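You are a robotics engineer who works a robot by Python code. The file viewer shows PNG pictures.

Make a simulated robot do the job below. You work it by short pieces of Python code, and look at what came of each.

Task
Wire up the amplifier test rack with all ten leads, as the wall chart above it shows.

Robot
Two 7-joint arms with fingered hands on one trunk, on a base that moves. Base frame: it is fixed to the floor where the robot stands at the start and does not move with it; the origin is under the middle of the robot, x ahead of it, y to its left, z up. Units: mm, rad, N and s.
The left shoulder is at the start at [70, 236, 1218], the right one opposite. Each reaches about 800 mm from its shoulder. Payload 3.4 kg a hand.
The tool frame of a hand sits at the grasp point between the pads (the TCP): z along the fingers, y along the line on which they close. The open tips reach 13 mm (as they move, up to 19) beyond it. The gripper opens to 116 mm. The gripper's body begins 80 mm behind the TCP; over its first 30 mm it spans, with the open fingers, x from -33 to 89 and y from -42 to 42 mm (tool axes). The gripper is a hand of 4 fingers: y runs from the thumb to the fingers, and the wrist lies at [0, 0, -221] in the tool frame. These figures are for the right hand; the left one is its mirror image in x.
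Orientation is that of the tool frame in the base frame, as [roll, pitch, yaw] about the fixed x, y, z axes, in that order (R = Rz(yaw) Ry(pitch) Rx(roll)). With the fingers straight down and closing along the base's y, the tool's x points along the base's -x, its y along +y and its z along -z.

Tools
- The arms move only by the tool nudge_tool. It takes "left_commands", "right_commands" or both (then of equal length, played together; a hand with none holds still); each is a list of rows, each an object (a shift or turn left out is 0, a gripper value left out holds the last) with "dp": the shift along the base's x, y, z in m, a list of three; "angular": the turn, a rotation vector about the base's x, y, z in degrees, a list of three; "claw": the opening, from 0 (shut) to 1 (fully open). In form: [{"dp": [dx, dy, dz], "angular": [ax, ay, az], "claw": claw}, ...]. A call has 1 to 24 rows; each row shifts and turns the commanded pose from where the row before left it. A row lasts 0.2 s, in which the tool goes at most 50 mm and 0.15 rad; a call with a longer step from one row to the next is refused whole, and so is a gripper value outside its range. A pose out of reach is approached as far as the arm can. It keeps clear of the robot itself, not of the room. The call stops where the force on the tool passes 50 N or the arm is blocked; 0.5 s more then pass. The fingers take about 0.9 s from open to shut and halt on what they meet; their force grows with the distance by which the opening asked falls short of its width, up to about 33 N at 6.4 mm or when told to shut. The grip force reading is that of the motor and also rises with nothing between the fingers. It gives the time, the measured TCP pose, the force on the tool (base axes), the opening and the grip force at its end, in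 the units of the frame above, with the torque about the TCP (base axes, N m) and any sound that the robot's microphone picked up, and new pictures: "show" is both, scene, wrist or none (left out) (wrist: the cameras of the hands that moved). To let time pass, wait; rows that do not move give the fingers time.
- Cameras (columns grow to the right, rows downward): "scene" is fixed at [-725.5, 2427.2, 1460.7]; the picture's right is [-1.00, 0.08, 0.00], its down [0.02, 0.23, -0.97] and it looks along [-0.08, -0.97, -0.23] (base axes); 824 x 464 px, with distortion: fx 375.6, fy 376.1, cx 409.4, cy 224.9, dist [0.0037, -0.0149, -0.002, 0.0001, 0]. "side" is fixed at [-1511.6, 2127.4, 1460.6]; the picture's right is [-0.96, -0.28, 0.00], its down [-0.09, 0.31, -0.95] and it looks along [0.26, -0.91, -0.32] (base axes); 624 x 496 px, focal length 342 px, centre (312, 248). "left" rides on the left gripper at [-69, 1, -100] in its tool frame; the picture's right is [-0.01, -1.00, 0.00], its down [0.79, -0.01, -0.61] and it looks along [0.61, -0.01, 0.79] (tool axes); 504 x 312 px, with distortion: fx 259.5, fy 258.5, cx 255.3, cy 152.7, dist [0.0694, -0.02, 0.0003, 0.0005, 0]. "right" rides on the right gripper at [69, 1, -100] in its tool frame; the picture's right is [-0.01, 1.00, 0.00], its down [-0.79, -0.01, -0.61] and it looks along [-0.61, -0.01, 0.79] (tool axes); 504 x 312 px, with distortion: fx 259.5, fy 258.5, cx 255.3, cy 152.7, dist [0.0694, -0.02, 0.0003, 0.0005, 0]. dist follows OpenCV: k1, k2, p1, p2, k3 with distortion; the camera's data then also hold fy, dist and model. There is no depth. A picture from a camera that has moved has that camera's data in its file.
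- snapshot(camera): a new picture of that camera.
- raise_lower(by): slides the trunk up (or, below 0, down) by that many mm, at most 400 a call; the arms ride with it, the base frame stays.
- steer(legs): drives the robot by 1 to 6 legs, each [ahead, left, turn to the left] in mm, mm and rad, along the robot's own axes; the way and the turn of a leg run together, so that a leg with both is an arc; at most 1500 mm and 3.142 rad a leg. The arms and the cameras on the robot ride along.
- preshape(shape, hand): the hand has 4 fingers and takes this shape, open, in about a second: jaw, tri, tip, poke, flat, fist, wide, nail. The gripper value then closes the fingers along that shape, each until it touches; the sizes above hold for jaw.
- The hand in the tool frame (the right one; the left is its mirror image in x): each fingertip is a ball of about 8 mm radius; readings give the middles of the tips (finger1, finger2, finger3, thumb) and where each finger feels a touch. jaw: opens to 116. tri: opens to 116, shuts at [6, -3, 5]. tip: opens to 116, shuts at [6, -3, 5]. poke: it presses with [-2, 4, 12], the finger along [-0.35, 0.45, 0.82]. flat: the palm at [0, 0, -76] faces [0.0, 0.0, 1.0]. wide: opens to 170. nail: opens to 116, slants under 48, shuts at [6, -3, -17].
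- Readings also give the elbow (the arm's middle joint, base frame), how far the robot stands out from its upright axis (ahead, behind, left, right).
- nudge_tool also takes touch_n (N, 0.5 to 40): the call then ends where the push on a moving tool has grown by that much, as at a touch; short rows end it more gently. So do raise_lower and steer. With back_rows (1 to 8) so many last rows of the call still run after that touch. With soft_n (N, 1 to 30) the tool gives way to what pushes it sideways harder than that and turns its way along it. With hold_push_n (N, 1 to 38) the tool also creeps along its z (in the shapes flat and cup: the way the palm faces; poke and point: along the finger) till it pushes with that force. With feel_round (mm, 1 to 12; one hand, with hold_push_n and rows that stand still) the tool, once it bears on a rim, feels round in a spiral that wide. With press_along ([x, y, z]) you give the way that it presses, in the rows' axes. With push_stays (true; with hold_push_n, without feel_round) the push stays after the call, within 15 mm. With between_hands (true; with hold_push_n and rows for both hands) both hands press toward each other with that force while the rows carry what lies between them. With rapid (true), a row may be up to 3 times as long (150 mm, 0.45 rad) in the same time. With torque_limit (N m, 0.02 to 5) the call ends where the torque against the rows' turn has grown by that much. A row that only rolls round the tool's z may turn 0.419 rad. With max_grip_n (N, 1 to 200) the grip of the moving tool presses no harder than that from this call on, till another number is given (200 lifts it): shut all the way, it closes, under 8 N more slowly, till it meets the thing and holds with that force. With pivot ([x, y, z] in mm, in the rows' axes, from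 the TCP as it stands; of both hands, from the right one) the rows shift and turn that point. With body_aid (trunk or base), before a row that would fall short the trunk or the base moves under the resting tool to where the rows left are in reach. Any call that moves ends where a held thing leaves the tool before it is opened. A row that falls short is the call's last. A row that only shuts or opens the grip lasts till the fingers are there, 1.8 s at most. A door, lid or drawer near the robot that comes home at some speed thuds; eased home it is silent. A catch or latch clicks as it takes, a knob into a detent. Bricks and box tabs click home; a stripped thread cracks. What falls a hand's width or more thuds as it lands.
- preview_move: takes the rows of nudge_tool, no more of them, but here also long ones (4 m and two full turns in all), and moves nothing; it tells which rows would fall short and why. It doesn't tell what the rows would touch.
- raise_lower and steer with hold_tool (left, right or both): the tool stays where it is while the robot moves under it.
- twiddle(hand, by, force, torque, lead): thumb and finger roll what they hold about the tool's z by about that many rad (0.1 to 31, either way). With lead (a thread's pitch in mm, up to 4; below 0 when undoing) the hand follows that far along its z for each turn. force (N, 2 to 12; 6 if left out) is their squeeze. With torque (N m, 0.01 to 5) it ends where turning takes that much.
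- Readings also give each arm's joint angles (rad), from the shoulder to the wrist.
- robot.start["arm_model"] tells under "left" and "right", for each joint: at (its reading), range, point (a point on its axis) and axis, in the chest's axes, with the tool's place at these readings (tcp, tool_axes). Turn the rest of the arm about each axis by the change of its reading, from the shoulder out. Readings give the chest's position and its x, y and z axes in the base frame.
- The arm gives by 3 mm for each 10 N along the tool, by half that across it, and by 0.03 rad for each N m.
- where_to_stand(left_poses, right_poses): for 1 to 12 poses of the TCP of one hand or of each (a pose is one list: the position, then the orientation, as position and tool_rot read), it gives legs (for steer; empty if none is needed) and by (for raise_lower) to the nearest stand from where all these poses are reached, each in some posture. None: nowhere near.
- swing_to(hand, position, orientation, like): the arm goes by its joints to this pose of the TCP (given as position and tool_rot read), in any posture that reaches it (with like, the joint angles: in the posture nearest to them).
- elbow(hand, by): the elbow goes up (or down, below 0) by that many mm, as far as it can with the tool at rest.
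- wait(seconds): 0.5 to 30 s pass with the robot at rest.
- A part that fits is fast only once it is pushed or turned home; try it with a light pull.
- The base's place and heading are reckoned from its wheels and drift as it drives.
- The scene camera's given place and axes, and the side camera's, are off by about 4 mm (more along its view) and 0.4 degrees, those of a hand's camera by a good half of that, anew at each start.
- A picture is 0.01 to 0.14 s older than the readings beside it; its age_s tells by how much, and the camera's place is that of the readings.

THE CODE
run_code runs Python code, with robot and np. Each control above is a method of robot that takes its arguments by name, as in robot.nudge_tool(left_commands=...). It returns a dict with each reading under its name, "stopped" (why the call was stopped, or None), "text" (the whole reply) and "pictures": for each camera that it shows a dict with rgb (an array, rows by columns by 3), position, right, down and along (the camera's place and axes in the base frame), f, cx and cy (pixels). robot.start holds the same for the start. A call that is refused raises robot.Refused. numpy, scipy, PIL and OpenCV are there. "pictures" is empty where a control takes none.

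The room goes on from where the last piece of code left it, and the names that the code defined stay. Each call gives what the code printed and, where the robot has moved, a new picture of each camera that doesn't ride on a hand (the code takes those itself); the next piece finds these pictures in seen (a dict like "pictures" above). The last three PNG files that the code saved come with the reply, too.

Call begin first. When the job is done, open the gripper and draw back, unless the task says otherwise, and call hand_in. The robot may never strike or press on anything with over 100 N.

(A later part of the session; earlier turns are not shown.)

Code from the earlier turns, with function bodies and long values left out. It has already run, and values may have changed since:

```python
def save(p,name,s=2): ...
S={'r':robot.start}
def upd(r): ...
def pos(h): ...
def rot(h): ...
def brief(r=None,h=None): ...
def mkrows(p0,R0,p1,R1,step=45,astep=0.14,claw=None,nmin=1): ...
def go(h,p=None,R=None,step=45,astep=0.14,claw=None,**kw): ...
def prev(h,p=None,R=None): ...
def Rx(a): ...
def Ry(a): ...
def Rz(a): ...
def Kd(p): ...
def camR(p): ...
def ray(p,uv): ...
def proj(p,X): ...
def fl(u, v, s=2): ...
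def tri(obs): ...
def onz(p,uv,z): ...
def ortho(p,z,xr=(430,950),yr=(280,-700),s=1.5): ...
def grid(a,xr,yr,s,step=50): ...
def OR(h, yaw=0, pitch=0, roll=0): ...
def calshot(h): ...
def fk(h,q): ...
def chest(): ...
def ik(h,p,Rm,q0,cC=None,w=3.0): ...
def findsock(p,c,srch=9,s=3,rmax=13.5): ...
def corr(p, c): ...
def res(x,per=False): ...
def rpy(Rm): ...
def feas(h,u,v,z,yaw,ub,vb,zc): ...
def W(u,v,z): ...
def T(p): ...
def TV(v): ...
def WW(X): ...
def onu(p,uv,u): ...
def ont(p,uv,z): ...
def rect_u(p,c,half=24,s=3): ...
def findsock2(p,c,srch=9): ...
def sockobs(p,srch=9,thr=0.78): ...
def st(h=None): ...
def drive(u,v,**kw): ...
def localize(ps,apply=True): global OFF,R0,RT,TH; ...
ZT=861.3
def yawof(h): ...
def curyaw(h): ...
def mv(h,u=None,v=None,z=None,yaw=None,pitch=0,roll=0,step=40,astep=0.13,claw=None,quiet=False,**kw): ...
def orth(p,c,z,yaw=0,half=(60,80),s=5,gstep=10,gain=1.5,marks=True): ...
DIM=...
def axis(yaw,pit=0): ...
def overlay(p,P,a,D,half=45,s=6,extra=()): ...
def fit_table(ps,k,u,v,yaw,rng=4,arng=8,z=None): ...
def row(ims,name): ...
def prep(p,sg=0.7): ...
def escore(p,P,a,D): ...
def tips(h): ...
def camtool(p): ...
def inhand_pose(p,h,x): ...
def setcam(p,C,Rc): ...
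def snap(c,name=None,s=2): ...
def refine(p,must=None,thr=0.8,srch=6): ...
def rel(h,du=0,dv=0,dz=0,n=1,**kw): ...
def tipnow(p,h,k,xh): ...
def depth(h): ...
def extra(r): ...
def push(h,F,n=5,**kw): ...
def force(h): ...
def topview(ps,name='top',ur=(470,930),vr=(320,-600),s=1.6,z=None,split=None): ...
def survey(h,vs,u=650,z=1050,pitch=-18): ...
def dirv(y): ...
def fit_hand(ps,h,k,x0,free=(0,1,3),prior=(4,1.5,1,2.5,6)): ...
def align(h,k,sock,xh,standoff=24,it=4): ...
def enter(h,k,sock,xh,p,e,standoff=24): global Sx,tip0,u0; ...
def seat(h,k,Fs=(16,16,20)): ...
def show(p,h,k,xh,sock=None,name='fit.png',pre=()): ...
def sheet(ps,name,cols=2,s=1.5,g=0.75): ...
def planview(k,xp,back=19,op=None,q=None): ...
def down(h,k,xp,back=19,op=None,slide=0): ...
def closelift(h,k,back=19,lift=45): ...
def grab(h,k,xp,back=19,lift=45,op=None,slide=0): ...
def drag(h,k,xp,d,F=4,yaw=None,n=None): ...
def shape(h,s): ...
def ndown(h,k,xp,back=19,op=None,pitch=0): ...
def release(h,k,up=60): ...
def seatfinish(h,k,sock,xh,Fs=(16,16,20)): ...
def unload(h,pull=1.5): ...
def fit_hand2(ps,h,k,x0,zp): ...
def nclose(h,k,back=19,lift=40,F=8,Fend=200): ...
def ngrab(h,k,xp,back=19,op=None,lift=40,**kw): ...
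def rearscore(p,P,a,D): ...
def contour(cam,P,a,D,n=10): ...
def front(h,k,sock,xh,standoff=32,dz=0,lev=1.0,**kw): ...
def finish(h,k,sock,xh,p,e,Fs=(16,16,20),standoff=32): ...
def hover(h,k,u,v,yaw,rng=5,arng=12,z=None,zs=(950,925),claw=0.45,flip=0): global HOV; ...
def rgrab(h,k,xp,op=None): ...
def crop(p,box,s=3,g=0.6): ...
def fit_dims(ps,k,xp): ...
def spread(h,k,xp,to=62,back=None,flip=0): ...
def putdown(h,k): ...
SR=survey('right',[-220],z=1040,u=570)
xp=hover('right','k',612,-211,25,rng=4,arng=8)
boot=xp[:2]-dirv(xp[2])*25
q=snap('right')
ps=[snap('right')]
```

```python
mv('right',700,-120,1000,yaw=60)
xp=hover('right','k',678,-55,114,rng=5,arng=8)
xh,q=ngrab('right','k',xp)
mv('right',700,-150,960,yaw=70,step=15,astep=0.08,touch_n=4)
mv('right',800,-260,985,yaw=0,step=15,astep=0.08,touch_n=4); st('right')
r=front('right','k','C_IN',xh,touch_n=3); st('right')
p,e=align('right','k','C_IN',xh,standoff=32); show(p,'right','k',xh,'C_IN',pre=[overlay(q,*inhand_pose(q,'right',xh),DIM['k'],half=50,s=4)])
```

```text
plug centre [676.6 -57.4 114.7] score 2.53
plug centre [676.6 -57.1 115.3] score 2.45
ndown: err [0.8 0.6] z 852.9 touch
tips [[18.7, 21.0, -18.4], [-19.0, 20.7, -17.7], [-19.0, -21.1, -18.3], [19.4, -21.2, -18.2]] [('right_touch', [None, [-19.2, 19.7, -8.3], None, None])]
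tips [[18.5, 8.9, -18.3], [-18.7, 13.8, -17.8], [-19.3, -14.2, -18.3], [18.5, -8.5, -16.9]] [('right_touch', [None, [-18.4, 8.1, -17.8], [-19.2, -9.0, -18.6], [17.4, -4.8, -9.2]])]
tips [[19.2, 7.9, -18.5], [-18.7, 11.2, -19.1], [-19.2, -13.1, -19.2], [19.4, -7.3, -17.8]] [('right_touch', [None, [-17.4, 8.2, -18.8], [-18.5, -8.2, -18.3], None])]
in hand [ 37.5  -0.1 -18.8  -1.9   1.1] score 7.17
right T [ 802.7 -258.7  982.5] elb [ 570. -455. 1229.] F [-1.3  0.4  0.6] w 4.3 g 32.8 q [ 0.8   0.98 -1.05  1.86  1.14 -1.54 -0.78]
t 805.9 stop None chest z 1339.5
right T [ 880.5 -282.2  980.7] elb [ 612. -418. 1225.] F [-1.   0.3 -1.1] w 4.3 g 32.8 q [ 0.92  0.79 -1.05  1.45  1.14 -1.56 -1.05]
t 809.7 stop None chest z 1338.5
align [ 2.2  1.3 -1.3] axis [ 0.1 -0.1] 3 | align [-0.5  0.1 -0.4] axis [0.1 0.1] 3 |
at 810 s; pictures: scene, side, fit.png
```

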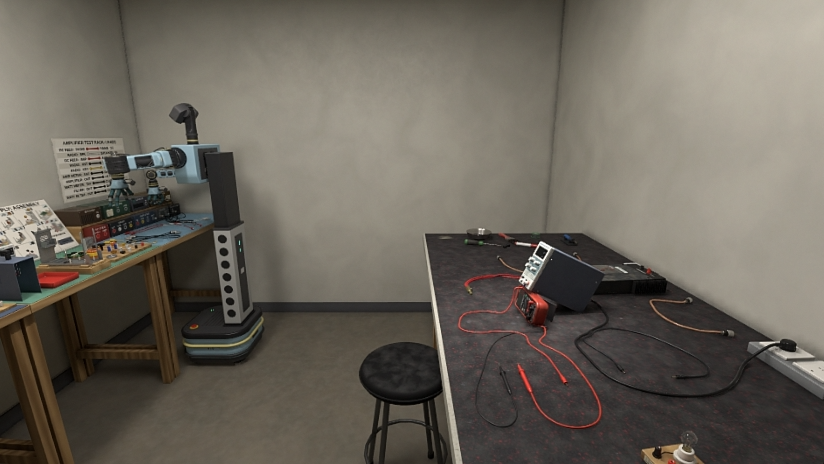

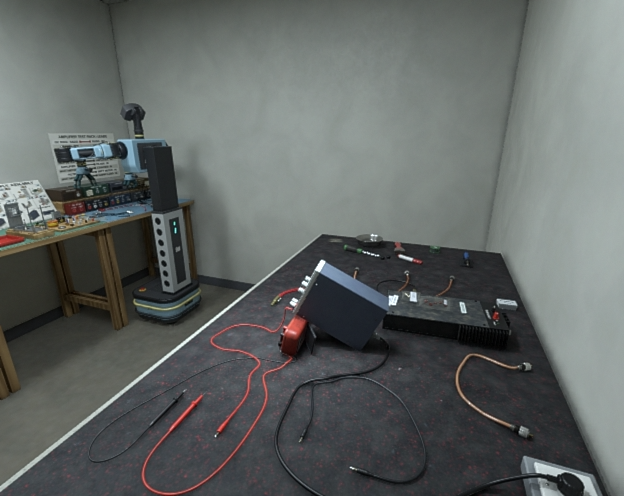

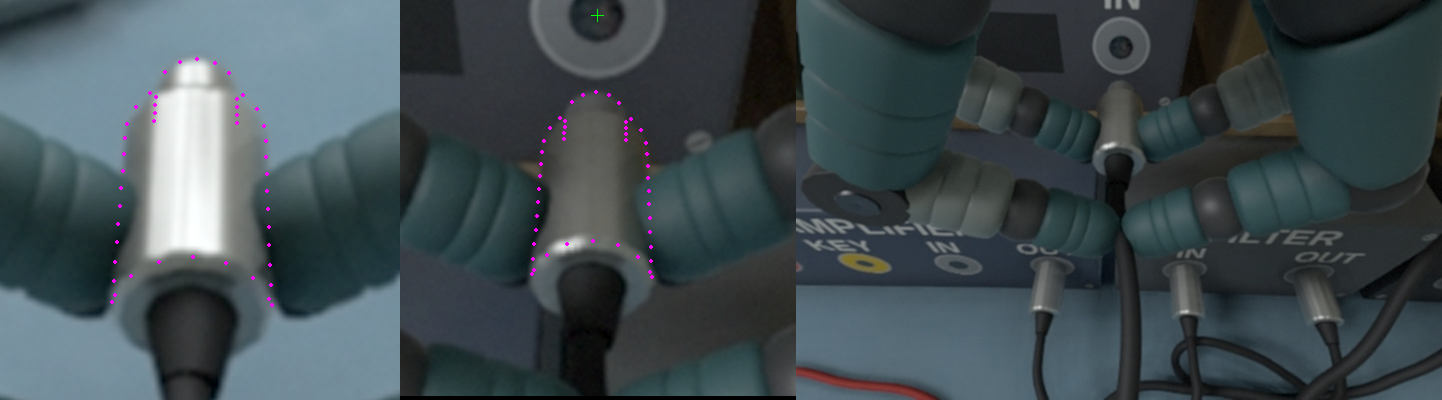

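```python
if finish('right','k','C_IN',xh,p,e):
    mv('right',780,-260,1070)
    SR=survey('right',[-230],z=1060,u=610); topview(SR,ur=(490,900),vr=(20,-470),s=2.1)
```

```text
first touch depth 4.2 True []
push 16 depth 12.0 F [-8.9 -0.9 -0.2] T [ 927.1 -279.6  978.5] ['heard: snap']
push 14 depth 12.1 F [-14.3  -2.4   0.3] T [ 927.2 -279.5  978.5] []
pull [ 4.9 -0.9 -1.1] depth 11.4
push 8 depth 12.1 F [-6.5 -0.3 -0.8] T [ 927.2 -280.8  979.6] []
C_IN done True
OFF TARGET right 8.2 [ 642. -228. 1059.] [ 0.7   1.27 -0.95  2.51  1.35 -1.66 -0.4 ]
at 836 s; pictures: scene, side, top.png
```

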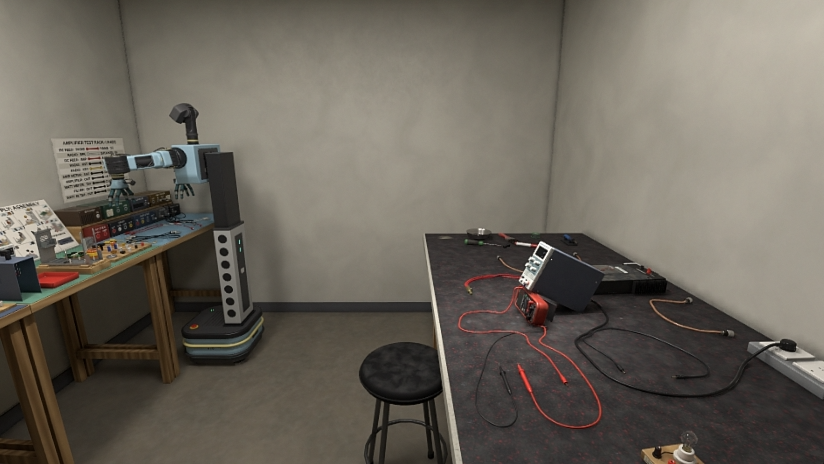

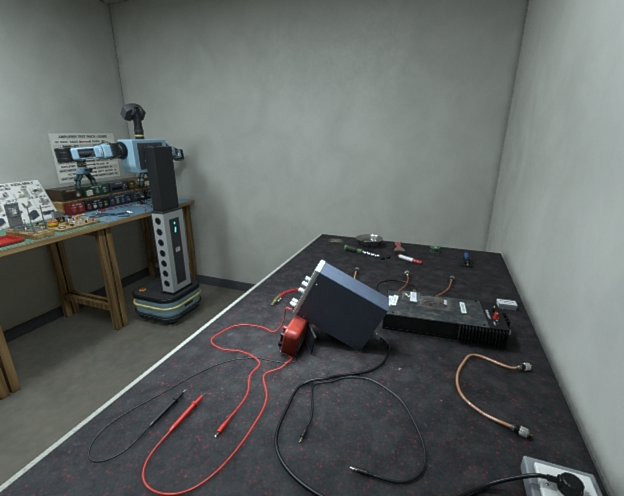

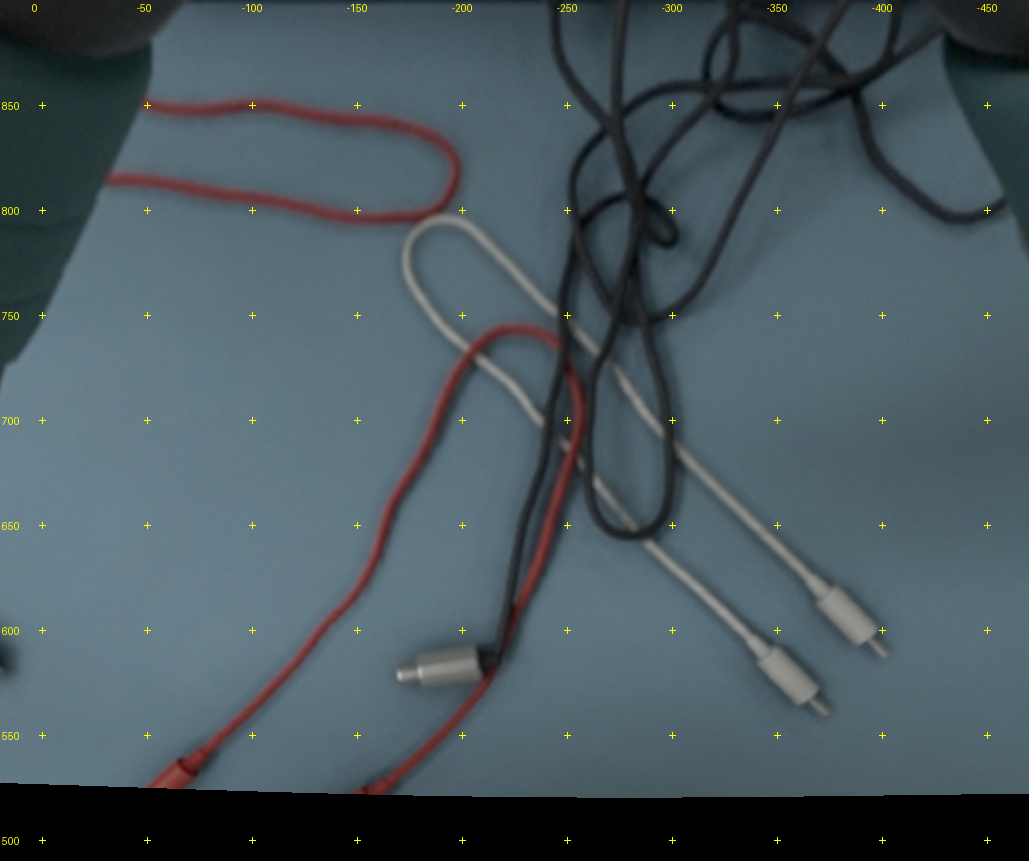

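```python
def rgrab(h,k,xp,op=None,back=None,pitch=0,F=25):
    shape(h,'nail'); ndown(h,k,[xp[0],xp[1],xp[2]-180],back=DIM[k]['L']/2 if back is None else back,op=op,pitch=pitch)
    upd(robot.nudge_tool(**{h+'_commands':[{'claw':0}]+[{'dp':[0,0,0]}]*4},max_grip_n=10,hold_push_n=3)); tips(h)
    rel(h,dz=10,n=2); upd(robot.nudge_tool(**{h+'_commands':[{'claw':0}]},max_grip_n=F)); tips(h)
mv('right',640,-200,960,yaw=-60)
xp=hover('right','k',582,-191,97,rng=4,arng=4,flip=-180,zs=(930,915))
rgrab('right','k',xp,op=23,back=22,pitch=-9,F=15); qa=snap('right')
rel('right',dz=15,n=2)
r=mv('right',640,-95,880,yaw=-55,pitch=-9,step=8,astep=0.05,touch_n=4); st('right'); qb=snap('right')
sheet([qa,qb],'a.png',s=1)
```

```text
OFF TARGET right 17.5 [ 595. -175.  960.] [ 0.34  1.04 -1.12  2.51  0.71 -1.62  1.09]
plug centre [ 581.5 -197.4   96.7] score 2.54
plug centre [ 581.9 -197.7   97.3] score 2.38
ndown: err [-0.6 -0.7] z 855.3 touch
tips [[18.6, 18.9, -18.5], [-19.6, 19.6, -18.2], [-18.9, -18.8, -18.0], [19.6, -20.7, -18.1]] []
tips [[18.8, 6.4, -19.4], [-18.5, 12.2, -18.5], [-19.6, -13.1, -19.0], [19.2, -5.9, -19.0]] [('right_touch', [None, [-19.9, 8.4, -17.3], [-19.2, -8.5, -16.7], None])]
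tips [[18.6, 4.9, -19.1], [-18.5, 12.2, -18.5], [-19.6, -13.1, -19.0], [18.6, -4.7, -19.9]] [('right_touch', [None, [-19.4, 8.1, -19.3], [-18.1, -8.5, -19.3], None])]
right T [640.1 -94.2 878.3] elb [ 538. -400. 1144.] F [0.7 0.9 0.3] w 3.0 g 15.1 q [ 0.46  0.72 -1.25  2.04  0.78 -1.41  0.6 ]
t 858.5 stop None chest z 1339.3
at 859 s; pictures: scene, side, a.png
```

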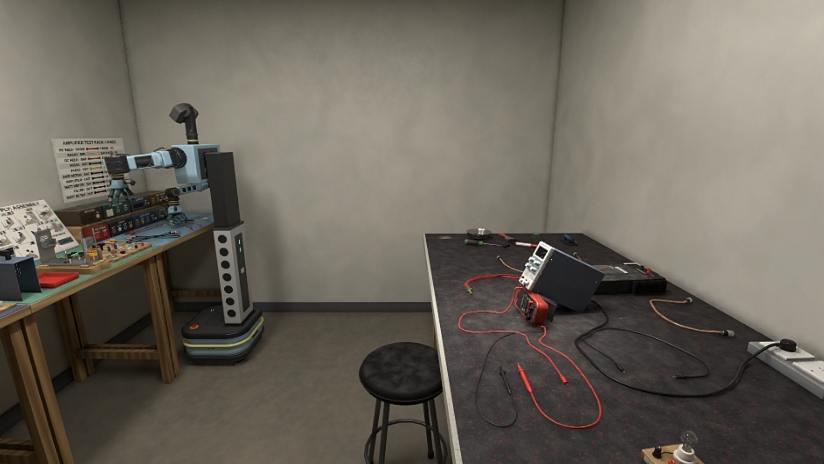

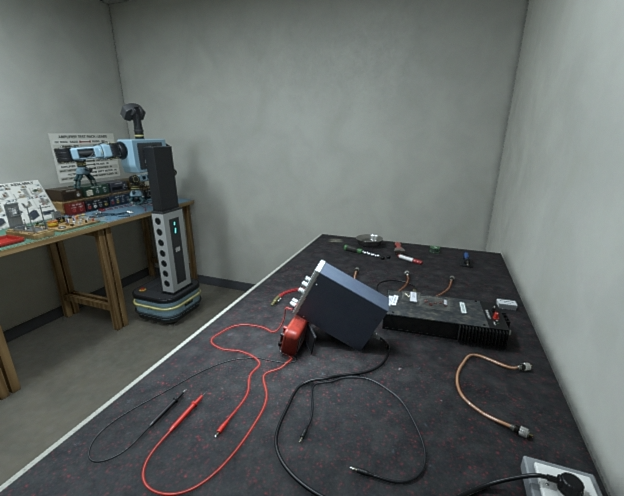

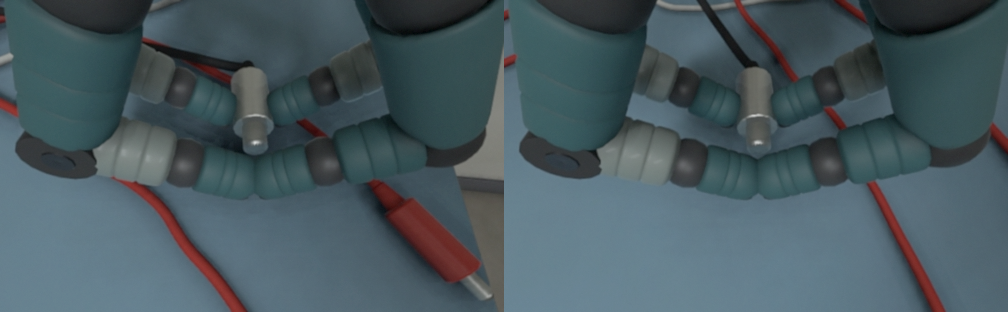

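```python
r=mv('right',690,-55,875,yaw=-62,pitch=-9,step=8,astep=0.05,touch_n=4)
c=T(pos('right'))[:2]+dirv(-62)*28
putdown('right','k'); mv('right',690,-80,960,yaw=-60); shape('right','jaw'); q=snap('right')
x1,ims=fit_table([q],'k',c[0],c[1],118,rng=7,arng=12)
mv('right',700,-100,970,yaw=60)
xp=hover('right','k',*x1,rng=3,arng=4); row(ims[:1]+HOV[:2]+[planview('k',xp)],'a.png')
```

```text
plug centre [701.5 -78.4 122.5] score 2.68
plug centre [699.9 -75.4 122.6] score 2.69
plug centre [699.9 -75.5 122.6] score 2.67
at 876 s; pictures: scene, side, a.png
```

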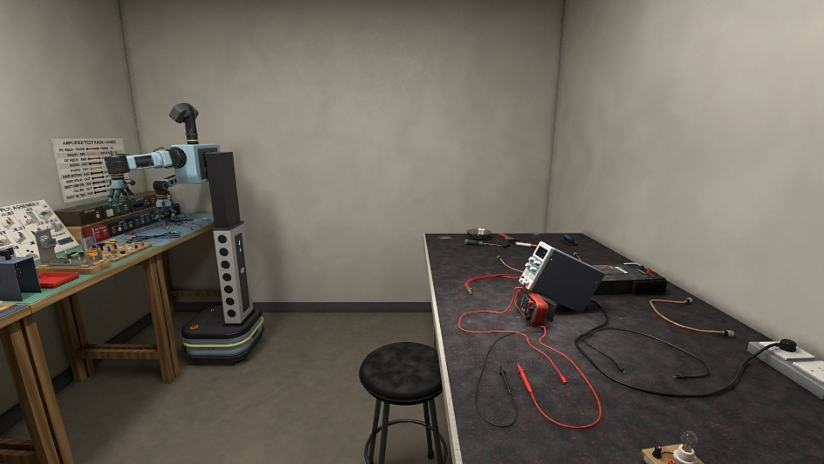

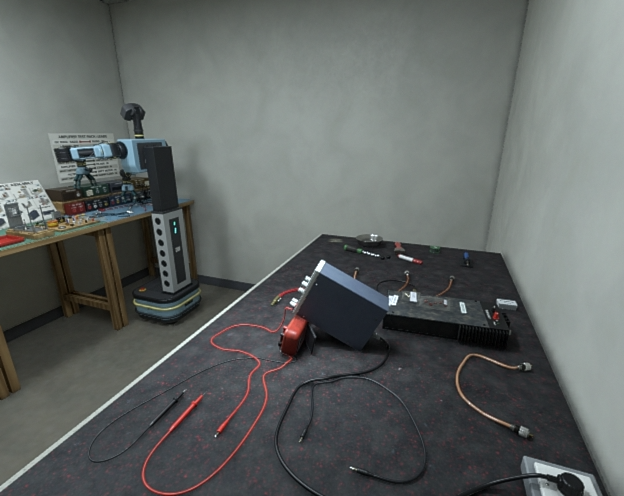

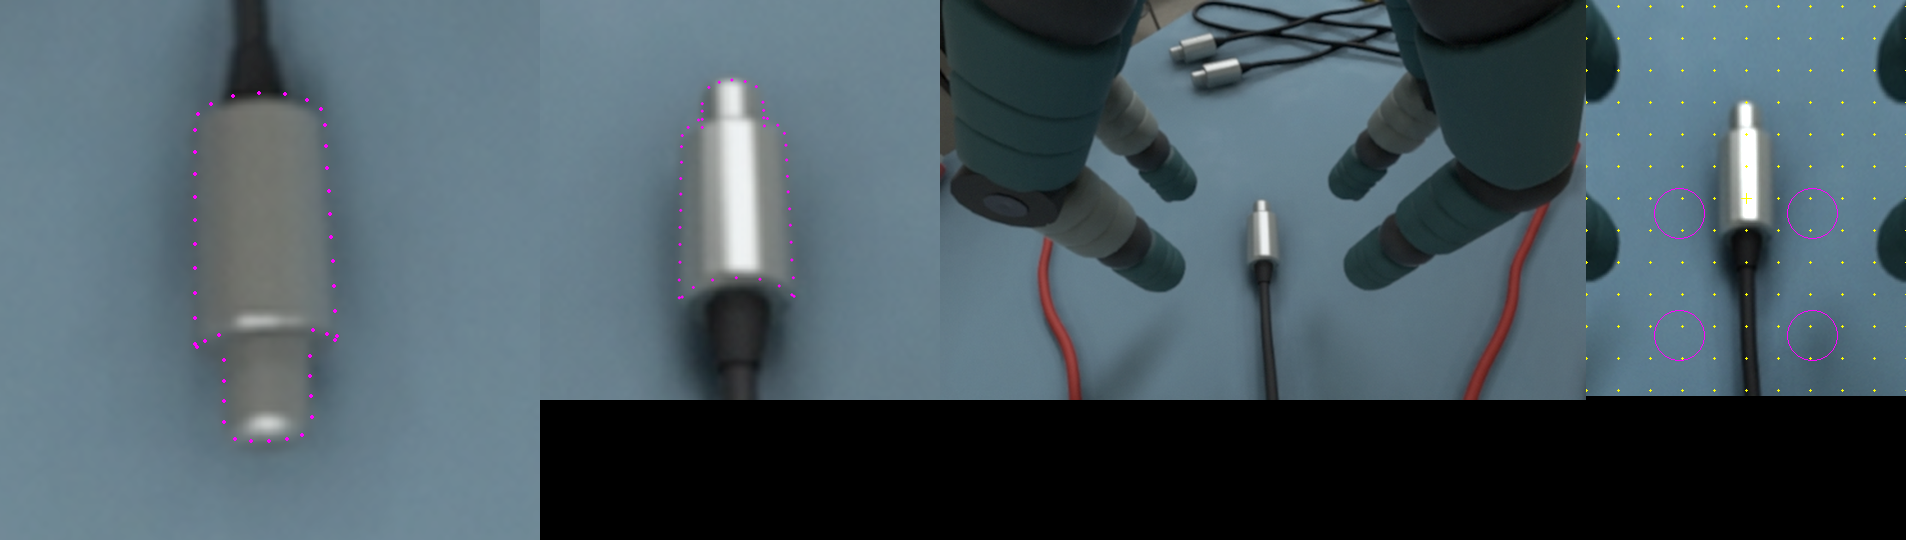

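```python
xh,q=ngrab('right','k',xp)
mv('right',700,-180,960,yaw=70,step=15,astep=0.08,touch_n=4)
mv('right',740,-340,990,yaw=0,step=15,astep=0.08,touch_n=4); st('right')
mv('right',830,-358,990,yaw=0,step=15,astep=0.08,touch_n=3); st('right')
r=front('right','k','W_TAP',xh,touch_n=3); st('right')
p,e=align('right','k','W_TAP',xh,standoff=32); show(p,'right','k',xh,'W_TAP',pre=[overlay(q,*inhand_pose(q,'right',xh),DIM['k'],half=50,s=4)])
```

```text
ndown: err [-0.4 -1.5] z 852.4 touch
tips [[19.3, 20.5, -17.4], [-19.5, 22.0, -17.3], [-18.9, -21.2, -18.3], [19.4, -21.0, -16.8]] []
tips [[19.3, 8.5, -16.7], [-19.0, 13.7, -18.6], [-18.7, -13.4, -17.3], [18.7, -7.8, -18.0]] [('right_touch', [[20.7, 6.5, -8.4], [-18.5, 8.0, -17.9], [-19.1, -8.2, -18.1], [17.3, -5.5, -8.8]])]
tips [[18.9, 8.7, -18.1], [-19.4, 11.9, -18.1], [-18.6, -12.0, -18.8], [18.6, -8.2, -18.1]] [('right_touch', [None, [-17.2, 8.2, -18.0], [-18.5, -8.6, -18.8], None])]
in hand [ 36.7   0.2 -18.4  -1.9  -0.1] score 6.98
right T [ 739.5 -342.   990.2] elb [ 495. -503. 1303.] F [ 0.9 -0.   0.5] w 3.8 g 33.4 q [ 0.91  1.4  -1.29  2.08  1.29 -1.3  -0.87]
t 904.0 stop None chest z 1339.2
right T [ 830.5 -356.5  990.2] elb [ 553. -479. 1278.] F [-0.6 -0.5  0.5] w 3.8 g 33.1 q [ 1.05  1.16 -1.31  1.67  1.34 -1.38 -1.05]
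t 908.1 stop None chest z 1338.0
right T [ 884.1 -361.9  979.2] elb [ 594. -449. 1262.] F [-0.2 -0.   0.1] w 3.8 g 32.9 q [ 1.08  0.97 -1.29  1.38  1.33 -1.38 -1.21]
t 910.9 stop None chest z 1338.0
align [0.5 1.5 0.7] axis [0.1 0.1] 1 | align [-0.1 -0.1  0.1] axis [0.2 0.2] 1 |
at 912 s; pictures: scene, side, fit.png
```

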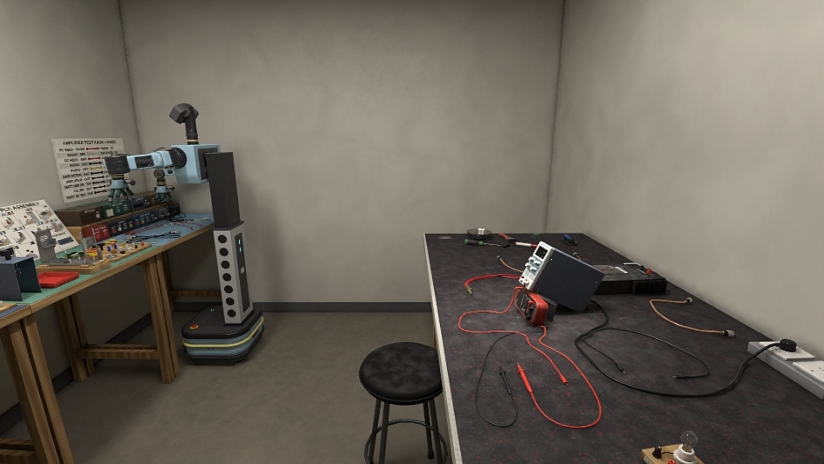

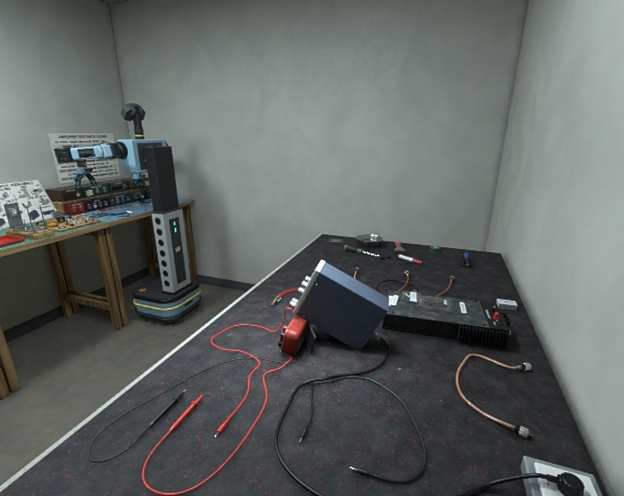

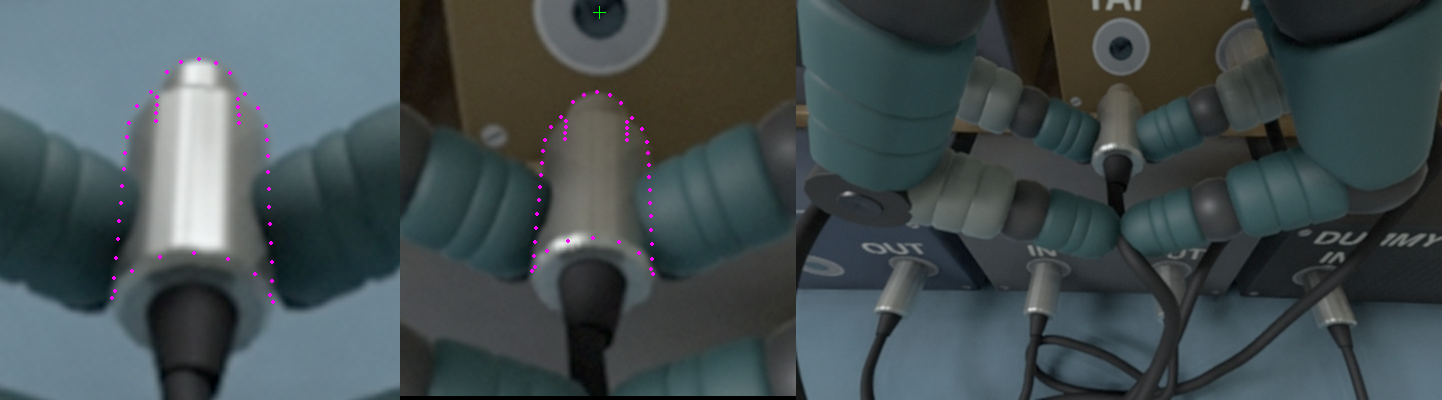

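```python
if finish('right','k','W_TAP',xh,p,e):
    mv('right',780,-330,1070); mv('right',760,-330,1050,pitch=20,claw=1); q=snap('right')
    SR=survey('right',[-220],z=1060,u=630); mv('right',720,-350,1080)
    SL=survey('left',[130],z=1060,u=620); topview(SR+SL,s=1.5); sheet([q],'a.png')
```

```text
first touch depth 3.9 True []
push 16 depth 11.8 F [-8.4  0.9 -1. ] T [ 927.7 -361.7  980.6] ['heard: snap']
push 14 depth 12.0 F [-12.5   1.4  -1.1] T [ 927.9 -361.7  980.4] []
pull [ 4.7  0.9 -2.4] depth 11.7
push 8 depth 12.0 F [-7.   1.2 -1.2] T [ 927.9 -361.7  979.7] []
W_TAP done True
at 946 s; pictures: scene, side, top.png, a.png
```

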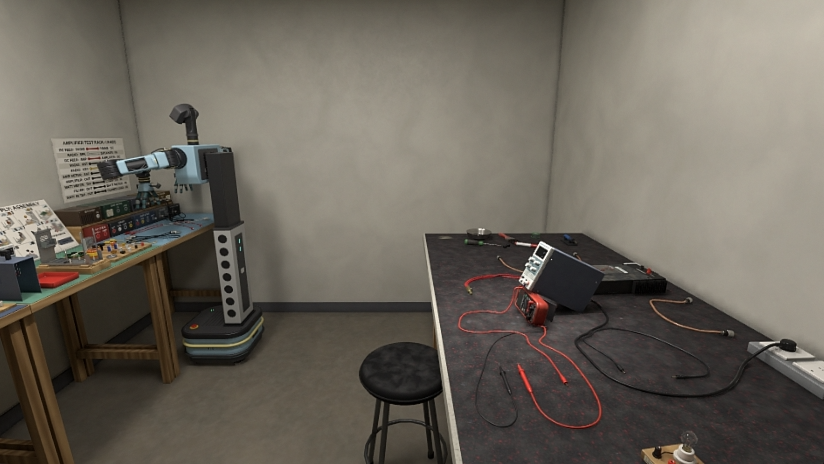

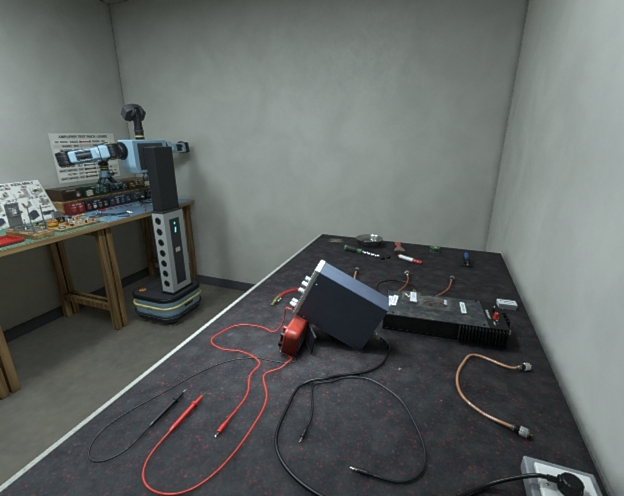

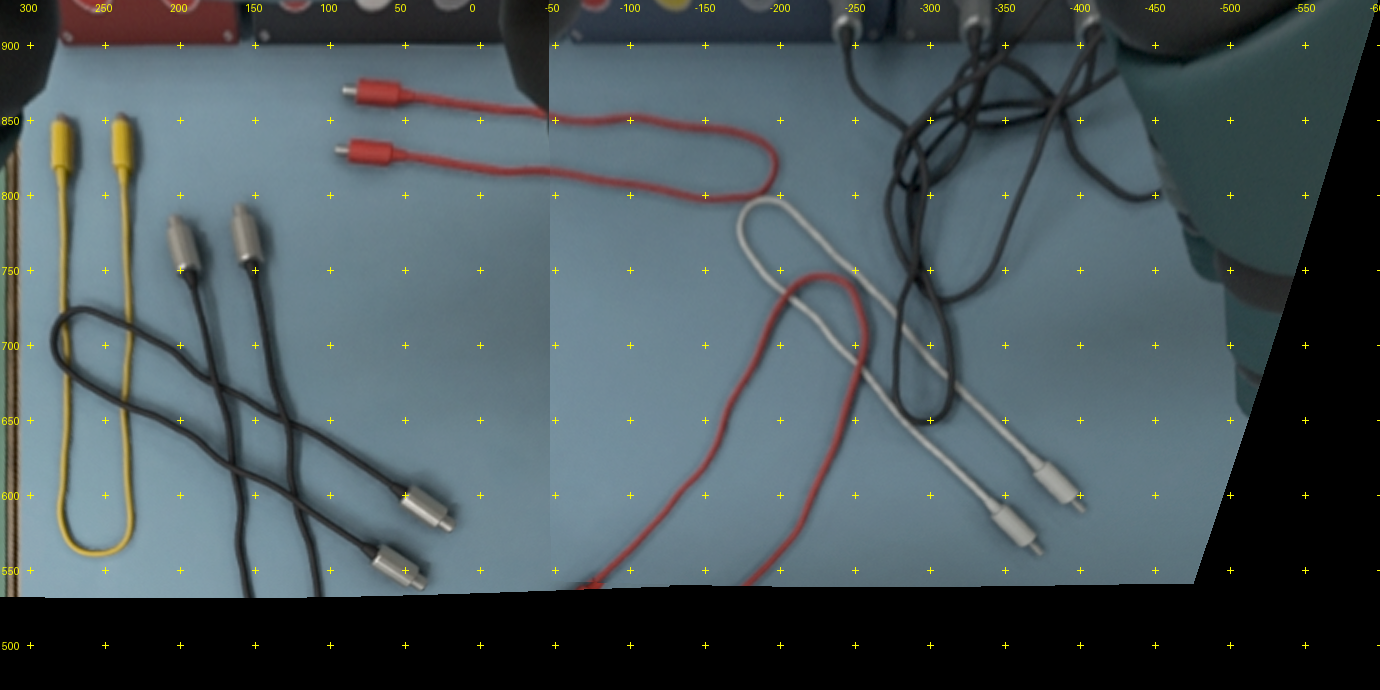

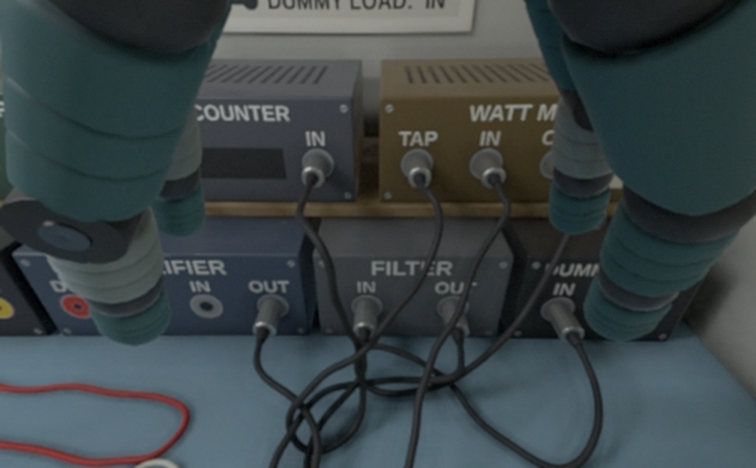

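```python
upd(robot.raise_lower(by=-50))
mv('left',820,70,960,yaw=0,claw=0.6); q,sn=refine(snap('left')); print(sn)
xa,ia=fit_table([q],'r',868,68,85,rng=4,arng=4); xb,ib=fit_table([q],'r',828,73,85,rng=4,arng=4)
uf=min(883,xa[0]+16)
mv('left',uf-19,xa[1],930,yaw=0,claw=0.08)
r=mv('left',uf-19,xa[1],885,step=8,touch_n=3)
r=rel('left',dz=-14,n=7,touch_n=2.5); st('left'); rel('left',dz=1.5)
r=rel('left',du=-62,dv=5,n=14,touch_n=4); st('left')
rel('left',du=4,dz=30,n=3); mv('left',770,80,970,claw=0.8); q=snap('left')
row([ia[0].resize((360,360)),orth(q,(800,70),ZT+6,0,half=(60,80),s=3,gain=1.1)],'a.png')
```

```text
['R_SPK', 'R_ANT']
plug centre [865.8  67.6  84.1] score 6.64
plug centre [826.5  72.9  84.7] score 6.46
left T [864.5  66.3 874.6] elb [ 675.  294. 1188.] F [-0.2  0.6  0.4] w 9.2 g 0.1 q [ 1.18  0.33 -1.61  1.27  1.25 -1.3  -0.59]
t 954.3 stop stopped in row 7 (left hand): the force on the tool changed by as much as was asked; the commanded pose now lies on the row's line, as far along as the tool got chest z 1290.1
left T [800.9  69.6 876.1] elb [ 660.  331. 1183.] F [ 0.8 -0.   1.2] w 9.2 g 0.1 q [ 1.14  0.47 -1.64  1.59  1.17 -1.32 -0.39]
t 958.3 stop None chest z 1290.1
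at 961 s; pictures: scene, side, a.png
```

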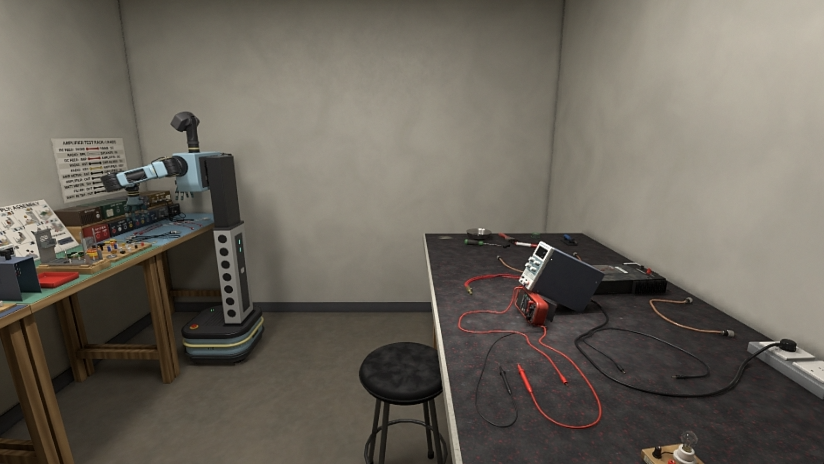

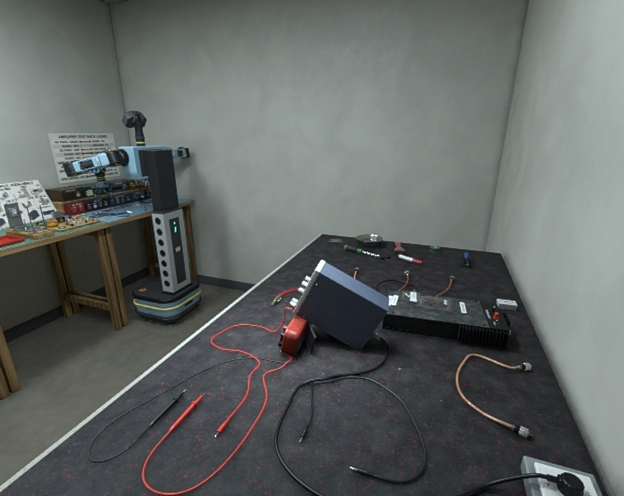

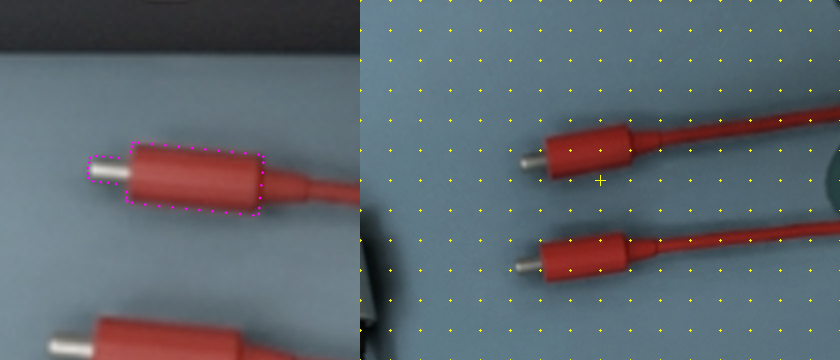

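```python
mv('left',800,200,950,yaw=80,claw=0.6); mv('left',805,215,925,yaw=70); pa=snap('left')
mv('left',810,239,950,yaw=0); mv('left',810,239,925,yaw=0); pb=snap('left')
row([orth(pa,(835,260),ZT+5.5,0,half=(40,45),s=6,gain=1.1),orth(pb,(835,260),ZT+5.5,0,half=(40,45),s=6,gain=1.1)],'a.png')
```

```text
at 968 s; pictures: scene, side, a.png
```

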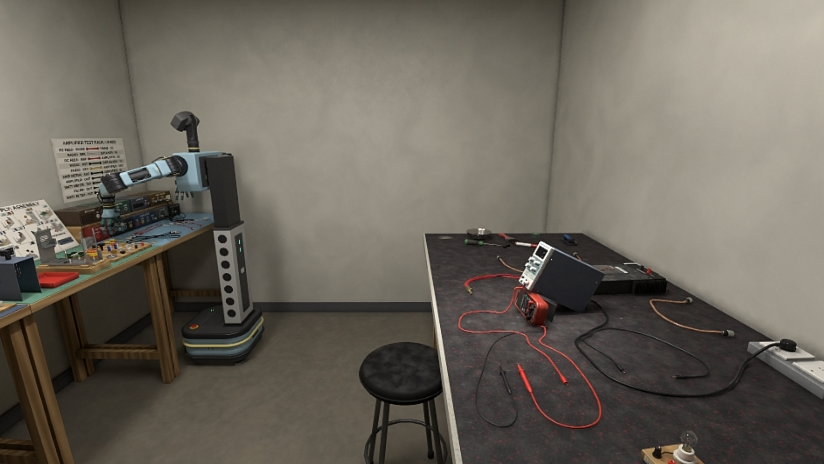

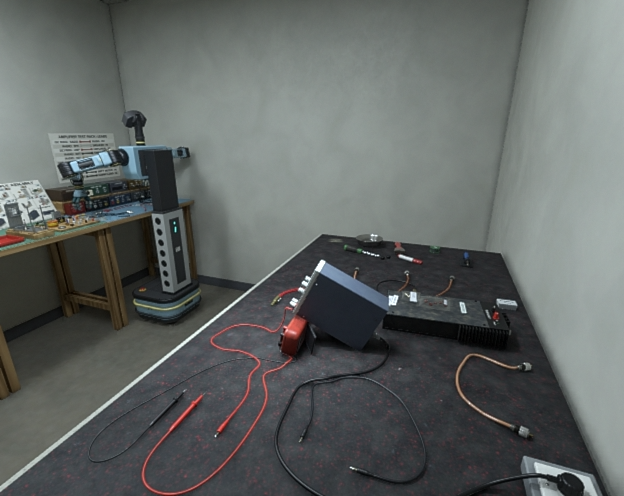

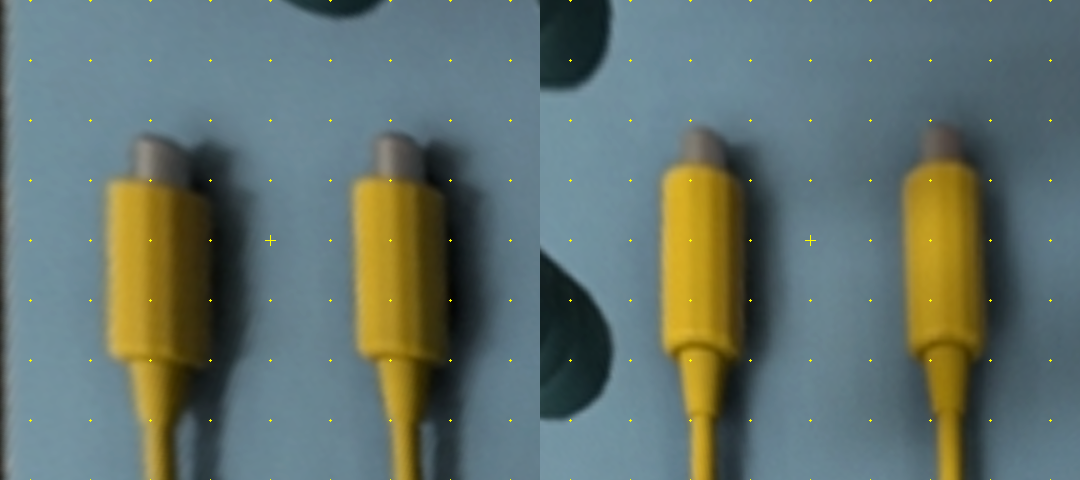

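```python
DIM['y']=dict(R=6.5,L=29.,r=3.7,l=8.,ch=0.8)
mv('left',780,150,1000,yaw=0)
mv('right',760,-290,1090,yaw=0); st('right')
upd(robot.elbow(hand='right',by=-90)); st('right'); print(S['r']['stands out'])
```

```text
right T [ 759.9 -287.9 1089.7] elb [ 537. -499. 1263.] F [-0.4 -0.7 -0.4] w 115.4 g 0.0 q [ 1.14  1.26 -1.03  2.14  1.53 -1.74 -0.72]
t 970.4 stop None chest z 1293.2
right T [ 759.8 -288.1 1089.3] elb [ 543. -475. 1198.] F [-0.2 -1.   0.3] w 115.4 g 0.2 q [ 0.7   1.08 -0.51  2.14  1.38 -1.97 -0.75]
t 971.8 stop None chest z 1290.5
[468.0, 263.0, 482.0, 548.0]
at 972 s; pictures: scene, side
```

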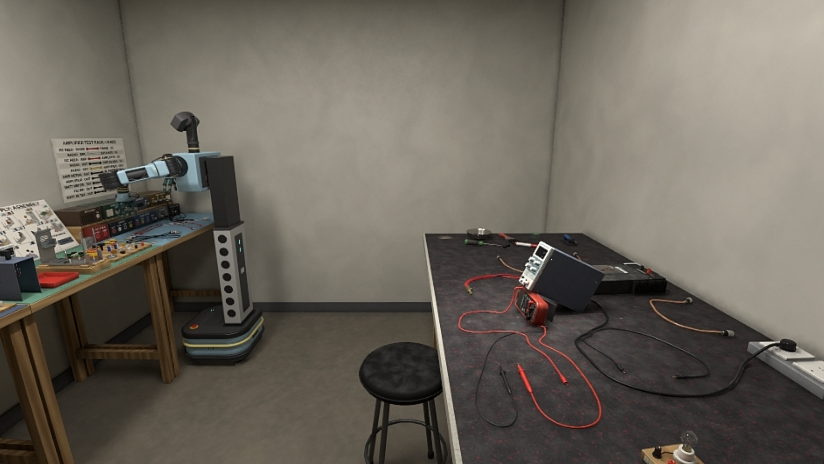

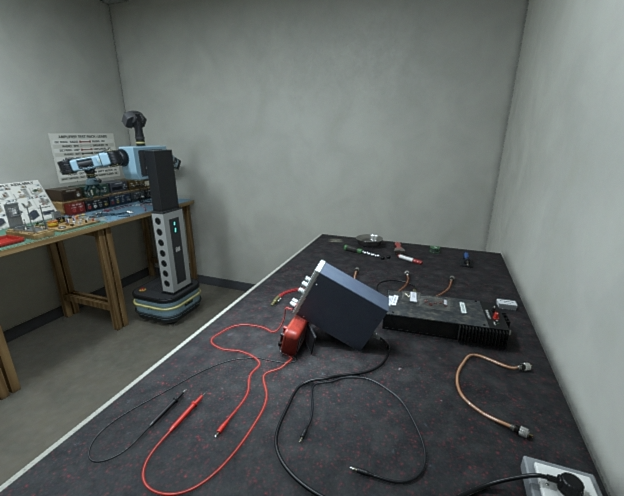

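```python
upd(robot.elbow(hand='right',by=60))
xp=hover('left','y',830.5,238,0,rng=3,arng=4)
spread('left','y',xp,to=60); q=snap('left'); xp2,ims=fit_table([q],'y',*xp,rng=3,arng=4); xp=(xp+xp2)/2 if np.linalg.norm(xp-xp2)<2.5 else xp2
shape('left','nail'); ndown('left','y',xp,back=19); qa=snap('left')
upd(robot.nudge_tool(left_commands=[{'claw':0}]+[{'dp':[0,0,0]}]*4,max_grip_n=8,hold_push_n=3)); tips('left'); qb=snap('left')
rel('left',dz=16,n=3); tips('left'); qc=snap('left')
rel('left',dz=24,n=3); upd(robot.wait(seconds=4)); tips('left'); qd=snap('left')
xh=np.array([38,0,-16,0,0.])
row([overlay(q,*inhand_pose(q,'left',xh),DIM['y'],half=45,s=4) for q in (qa,qb,qc,qd)],'a.png')
```

```text
plug centre [828.8 237.2   1. ] score 6.87
plug centre [829.7 237.4   1.8] score 7.1
down: err [-1.5 -0.9] z 873.9 touch
plug centre [829.5 237.    2. ] score 6.99
ndown: err [0.  1.2] z 852.3 touch
tips [[-18.2, 18.4, -17.2], [19.2, 19.5, -17.6], [18.6, -18.8, -16.8], [-19.2, -20.5, -17.1]] []
tips [[-19.7, 7.6, -17.3], [19.0, 12.4, -18.0], [19.6, -11.3, -18.0], [-18.9, -6.5, -17.0]] [('left_touch', [None, [17.3, 5.6, -16.5], [19.2, -6.4, -15.8], None])]
tips [[-19.7, 7.6, -17.3], [19.3, 10.8, -17.9], [18.4, -12.0, -18.3], [-18.9, -6.5, -17.0]] [('left_touch', [None, [18.0, 6.0, -17.4], [18.3, -5.0, -16.1], None])]
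tips [[-19.7, 7.6, -17.3], [19.3, 10.8, -17.9], [18.7, -11.0, -17.4], [-18.9, -6.5, -17.0]] [('left_touch', [None, [17.9, 5.4, -15.3], [19.0, -5.5, -15.1], None])]
at 1005 s; pictures: scene, side, a.png
```

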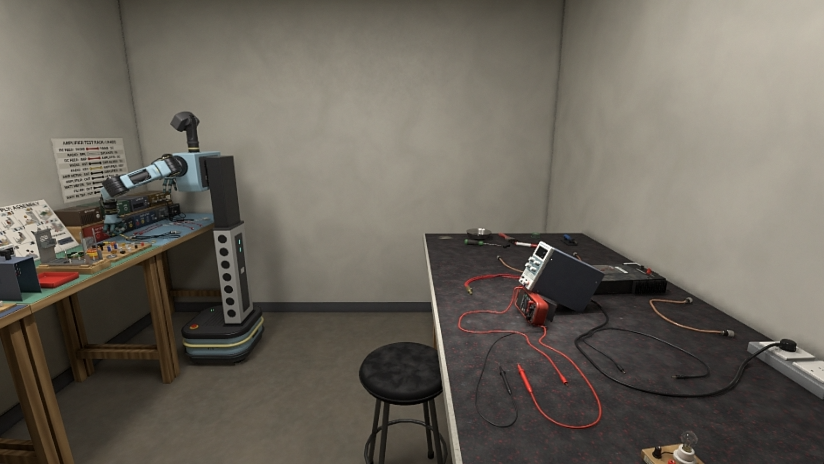

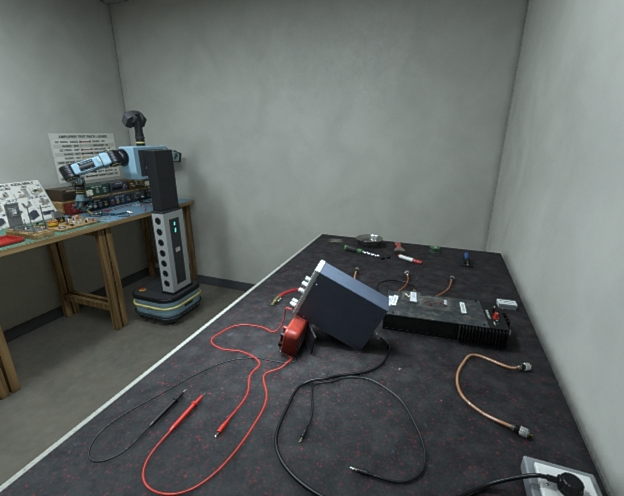

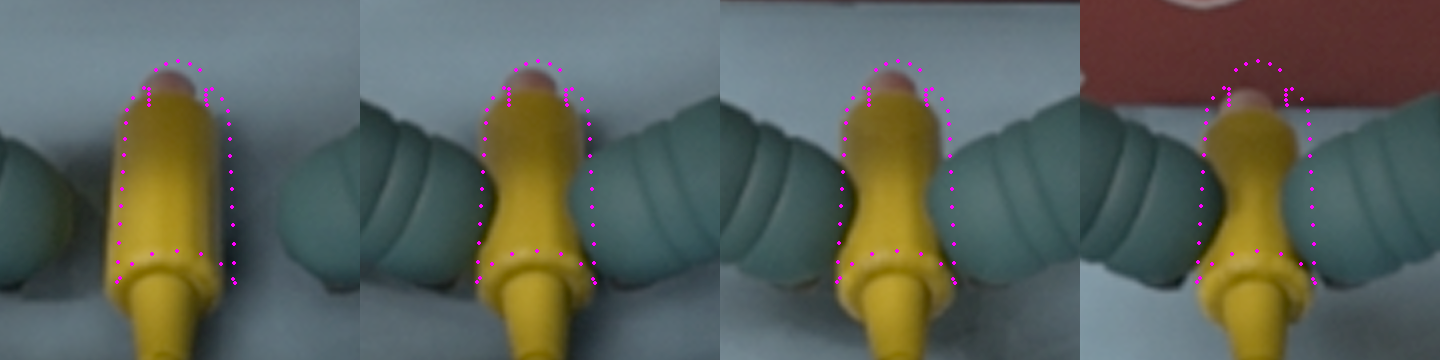

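```python
upd(robot.nudge_tool(left_commands=[{'claw':0}]+[{'dp':[0,0,0]}]*5,max_grip_n=20)); tips('left'); qa=snap('left')
mv('left',800,200,915,step=15,touch_n=4); r=mv('left',800,20,910,step=15,touch_n=4); tips('left'); st('left'); qb=snap('left')
shape('right','jaw')
mv('right',770,-250,1030,yaw=90,pitch=15,claw=1); mv('right',800,-150,965,yaw=90,pitch=30); st('right')
pr=snap('right'); qc=snap('left')
row([overlay(q,*inhand_pose(q,'left',xh),DIM['y'],half=45,s=4) for q in (qa,qc)]+[overlay(pr,*inhand_pose(qc,'left',xh),DIM['y'],half=45,s=8).crop((0,180,720,540))],'a.png')
```

```text
tips [[-18.5, 8.2, -17.6], [19.3, 10.8, -17.9], [18.7, -11.0, -17.4], [-18.9, -6.5, -17.0]] [('left_touch', [None, [18.1, 5.7, -15.8], [19.3, -4.8, -14.5], None])]
tips [[-18.5, 8.2, -17.6], [19.3, 10.8, -17.9], [18.7, -11.0, -17.4], [-18.9, -6.5, -17.0]] [('left_touch', [None, [17.9, 4.8, -15.8], [19.4, -5.5, -14.5], None])]
left T [801.1  22.5 909.5] elb [ 670.  301. 1174.] F [-0.5  0.6  0.1] w 0.0 g 4.8 q [ 1.13  0.34 -1.54  1.56  1.16 -1.44 -0.31]
t 1016.8 stop None chest z 1291.0
right T [ 799.9 -151.1  963.6] elb [ 567. -459. 1187.] F [-0.5 -0.1  0.6] w 115.4 g 0.0 q [ 0.81  1.01 -1.09  1.88  1.54 -1.15 -2.44]
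t 1022.2 stop None chest z 1291.1
at 1022 s; pictures: scene, side, a.png
```

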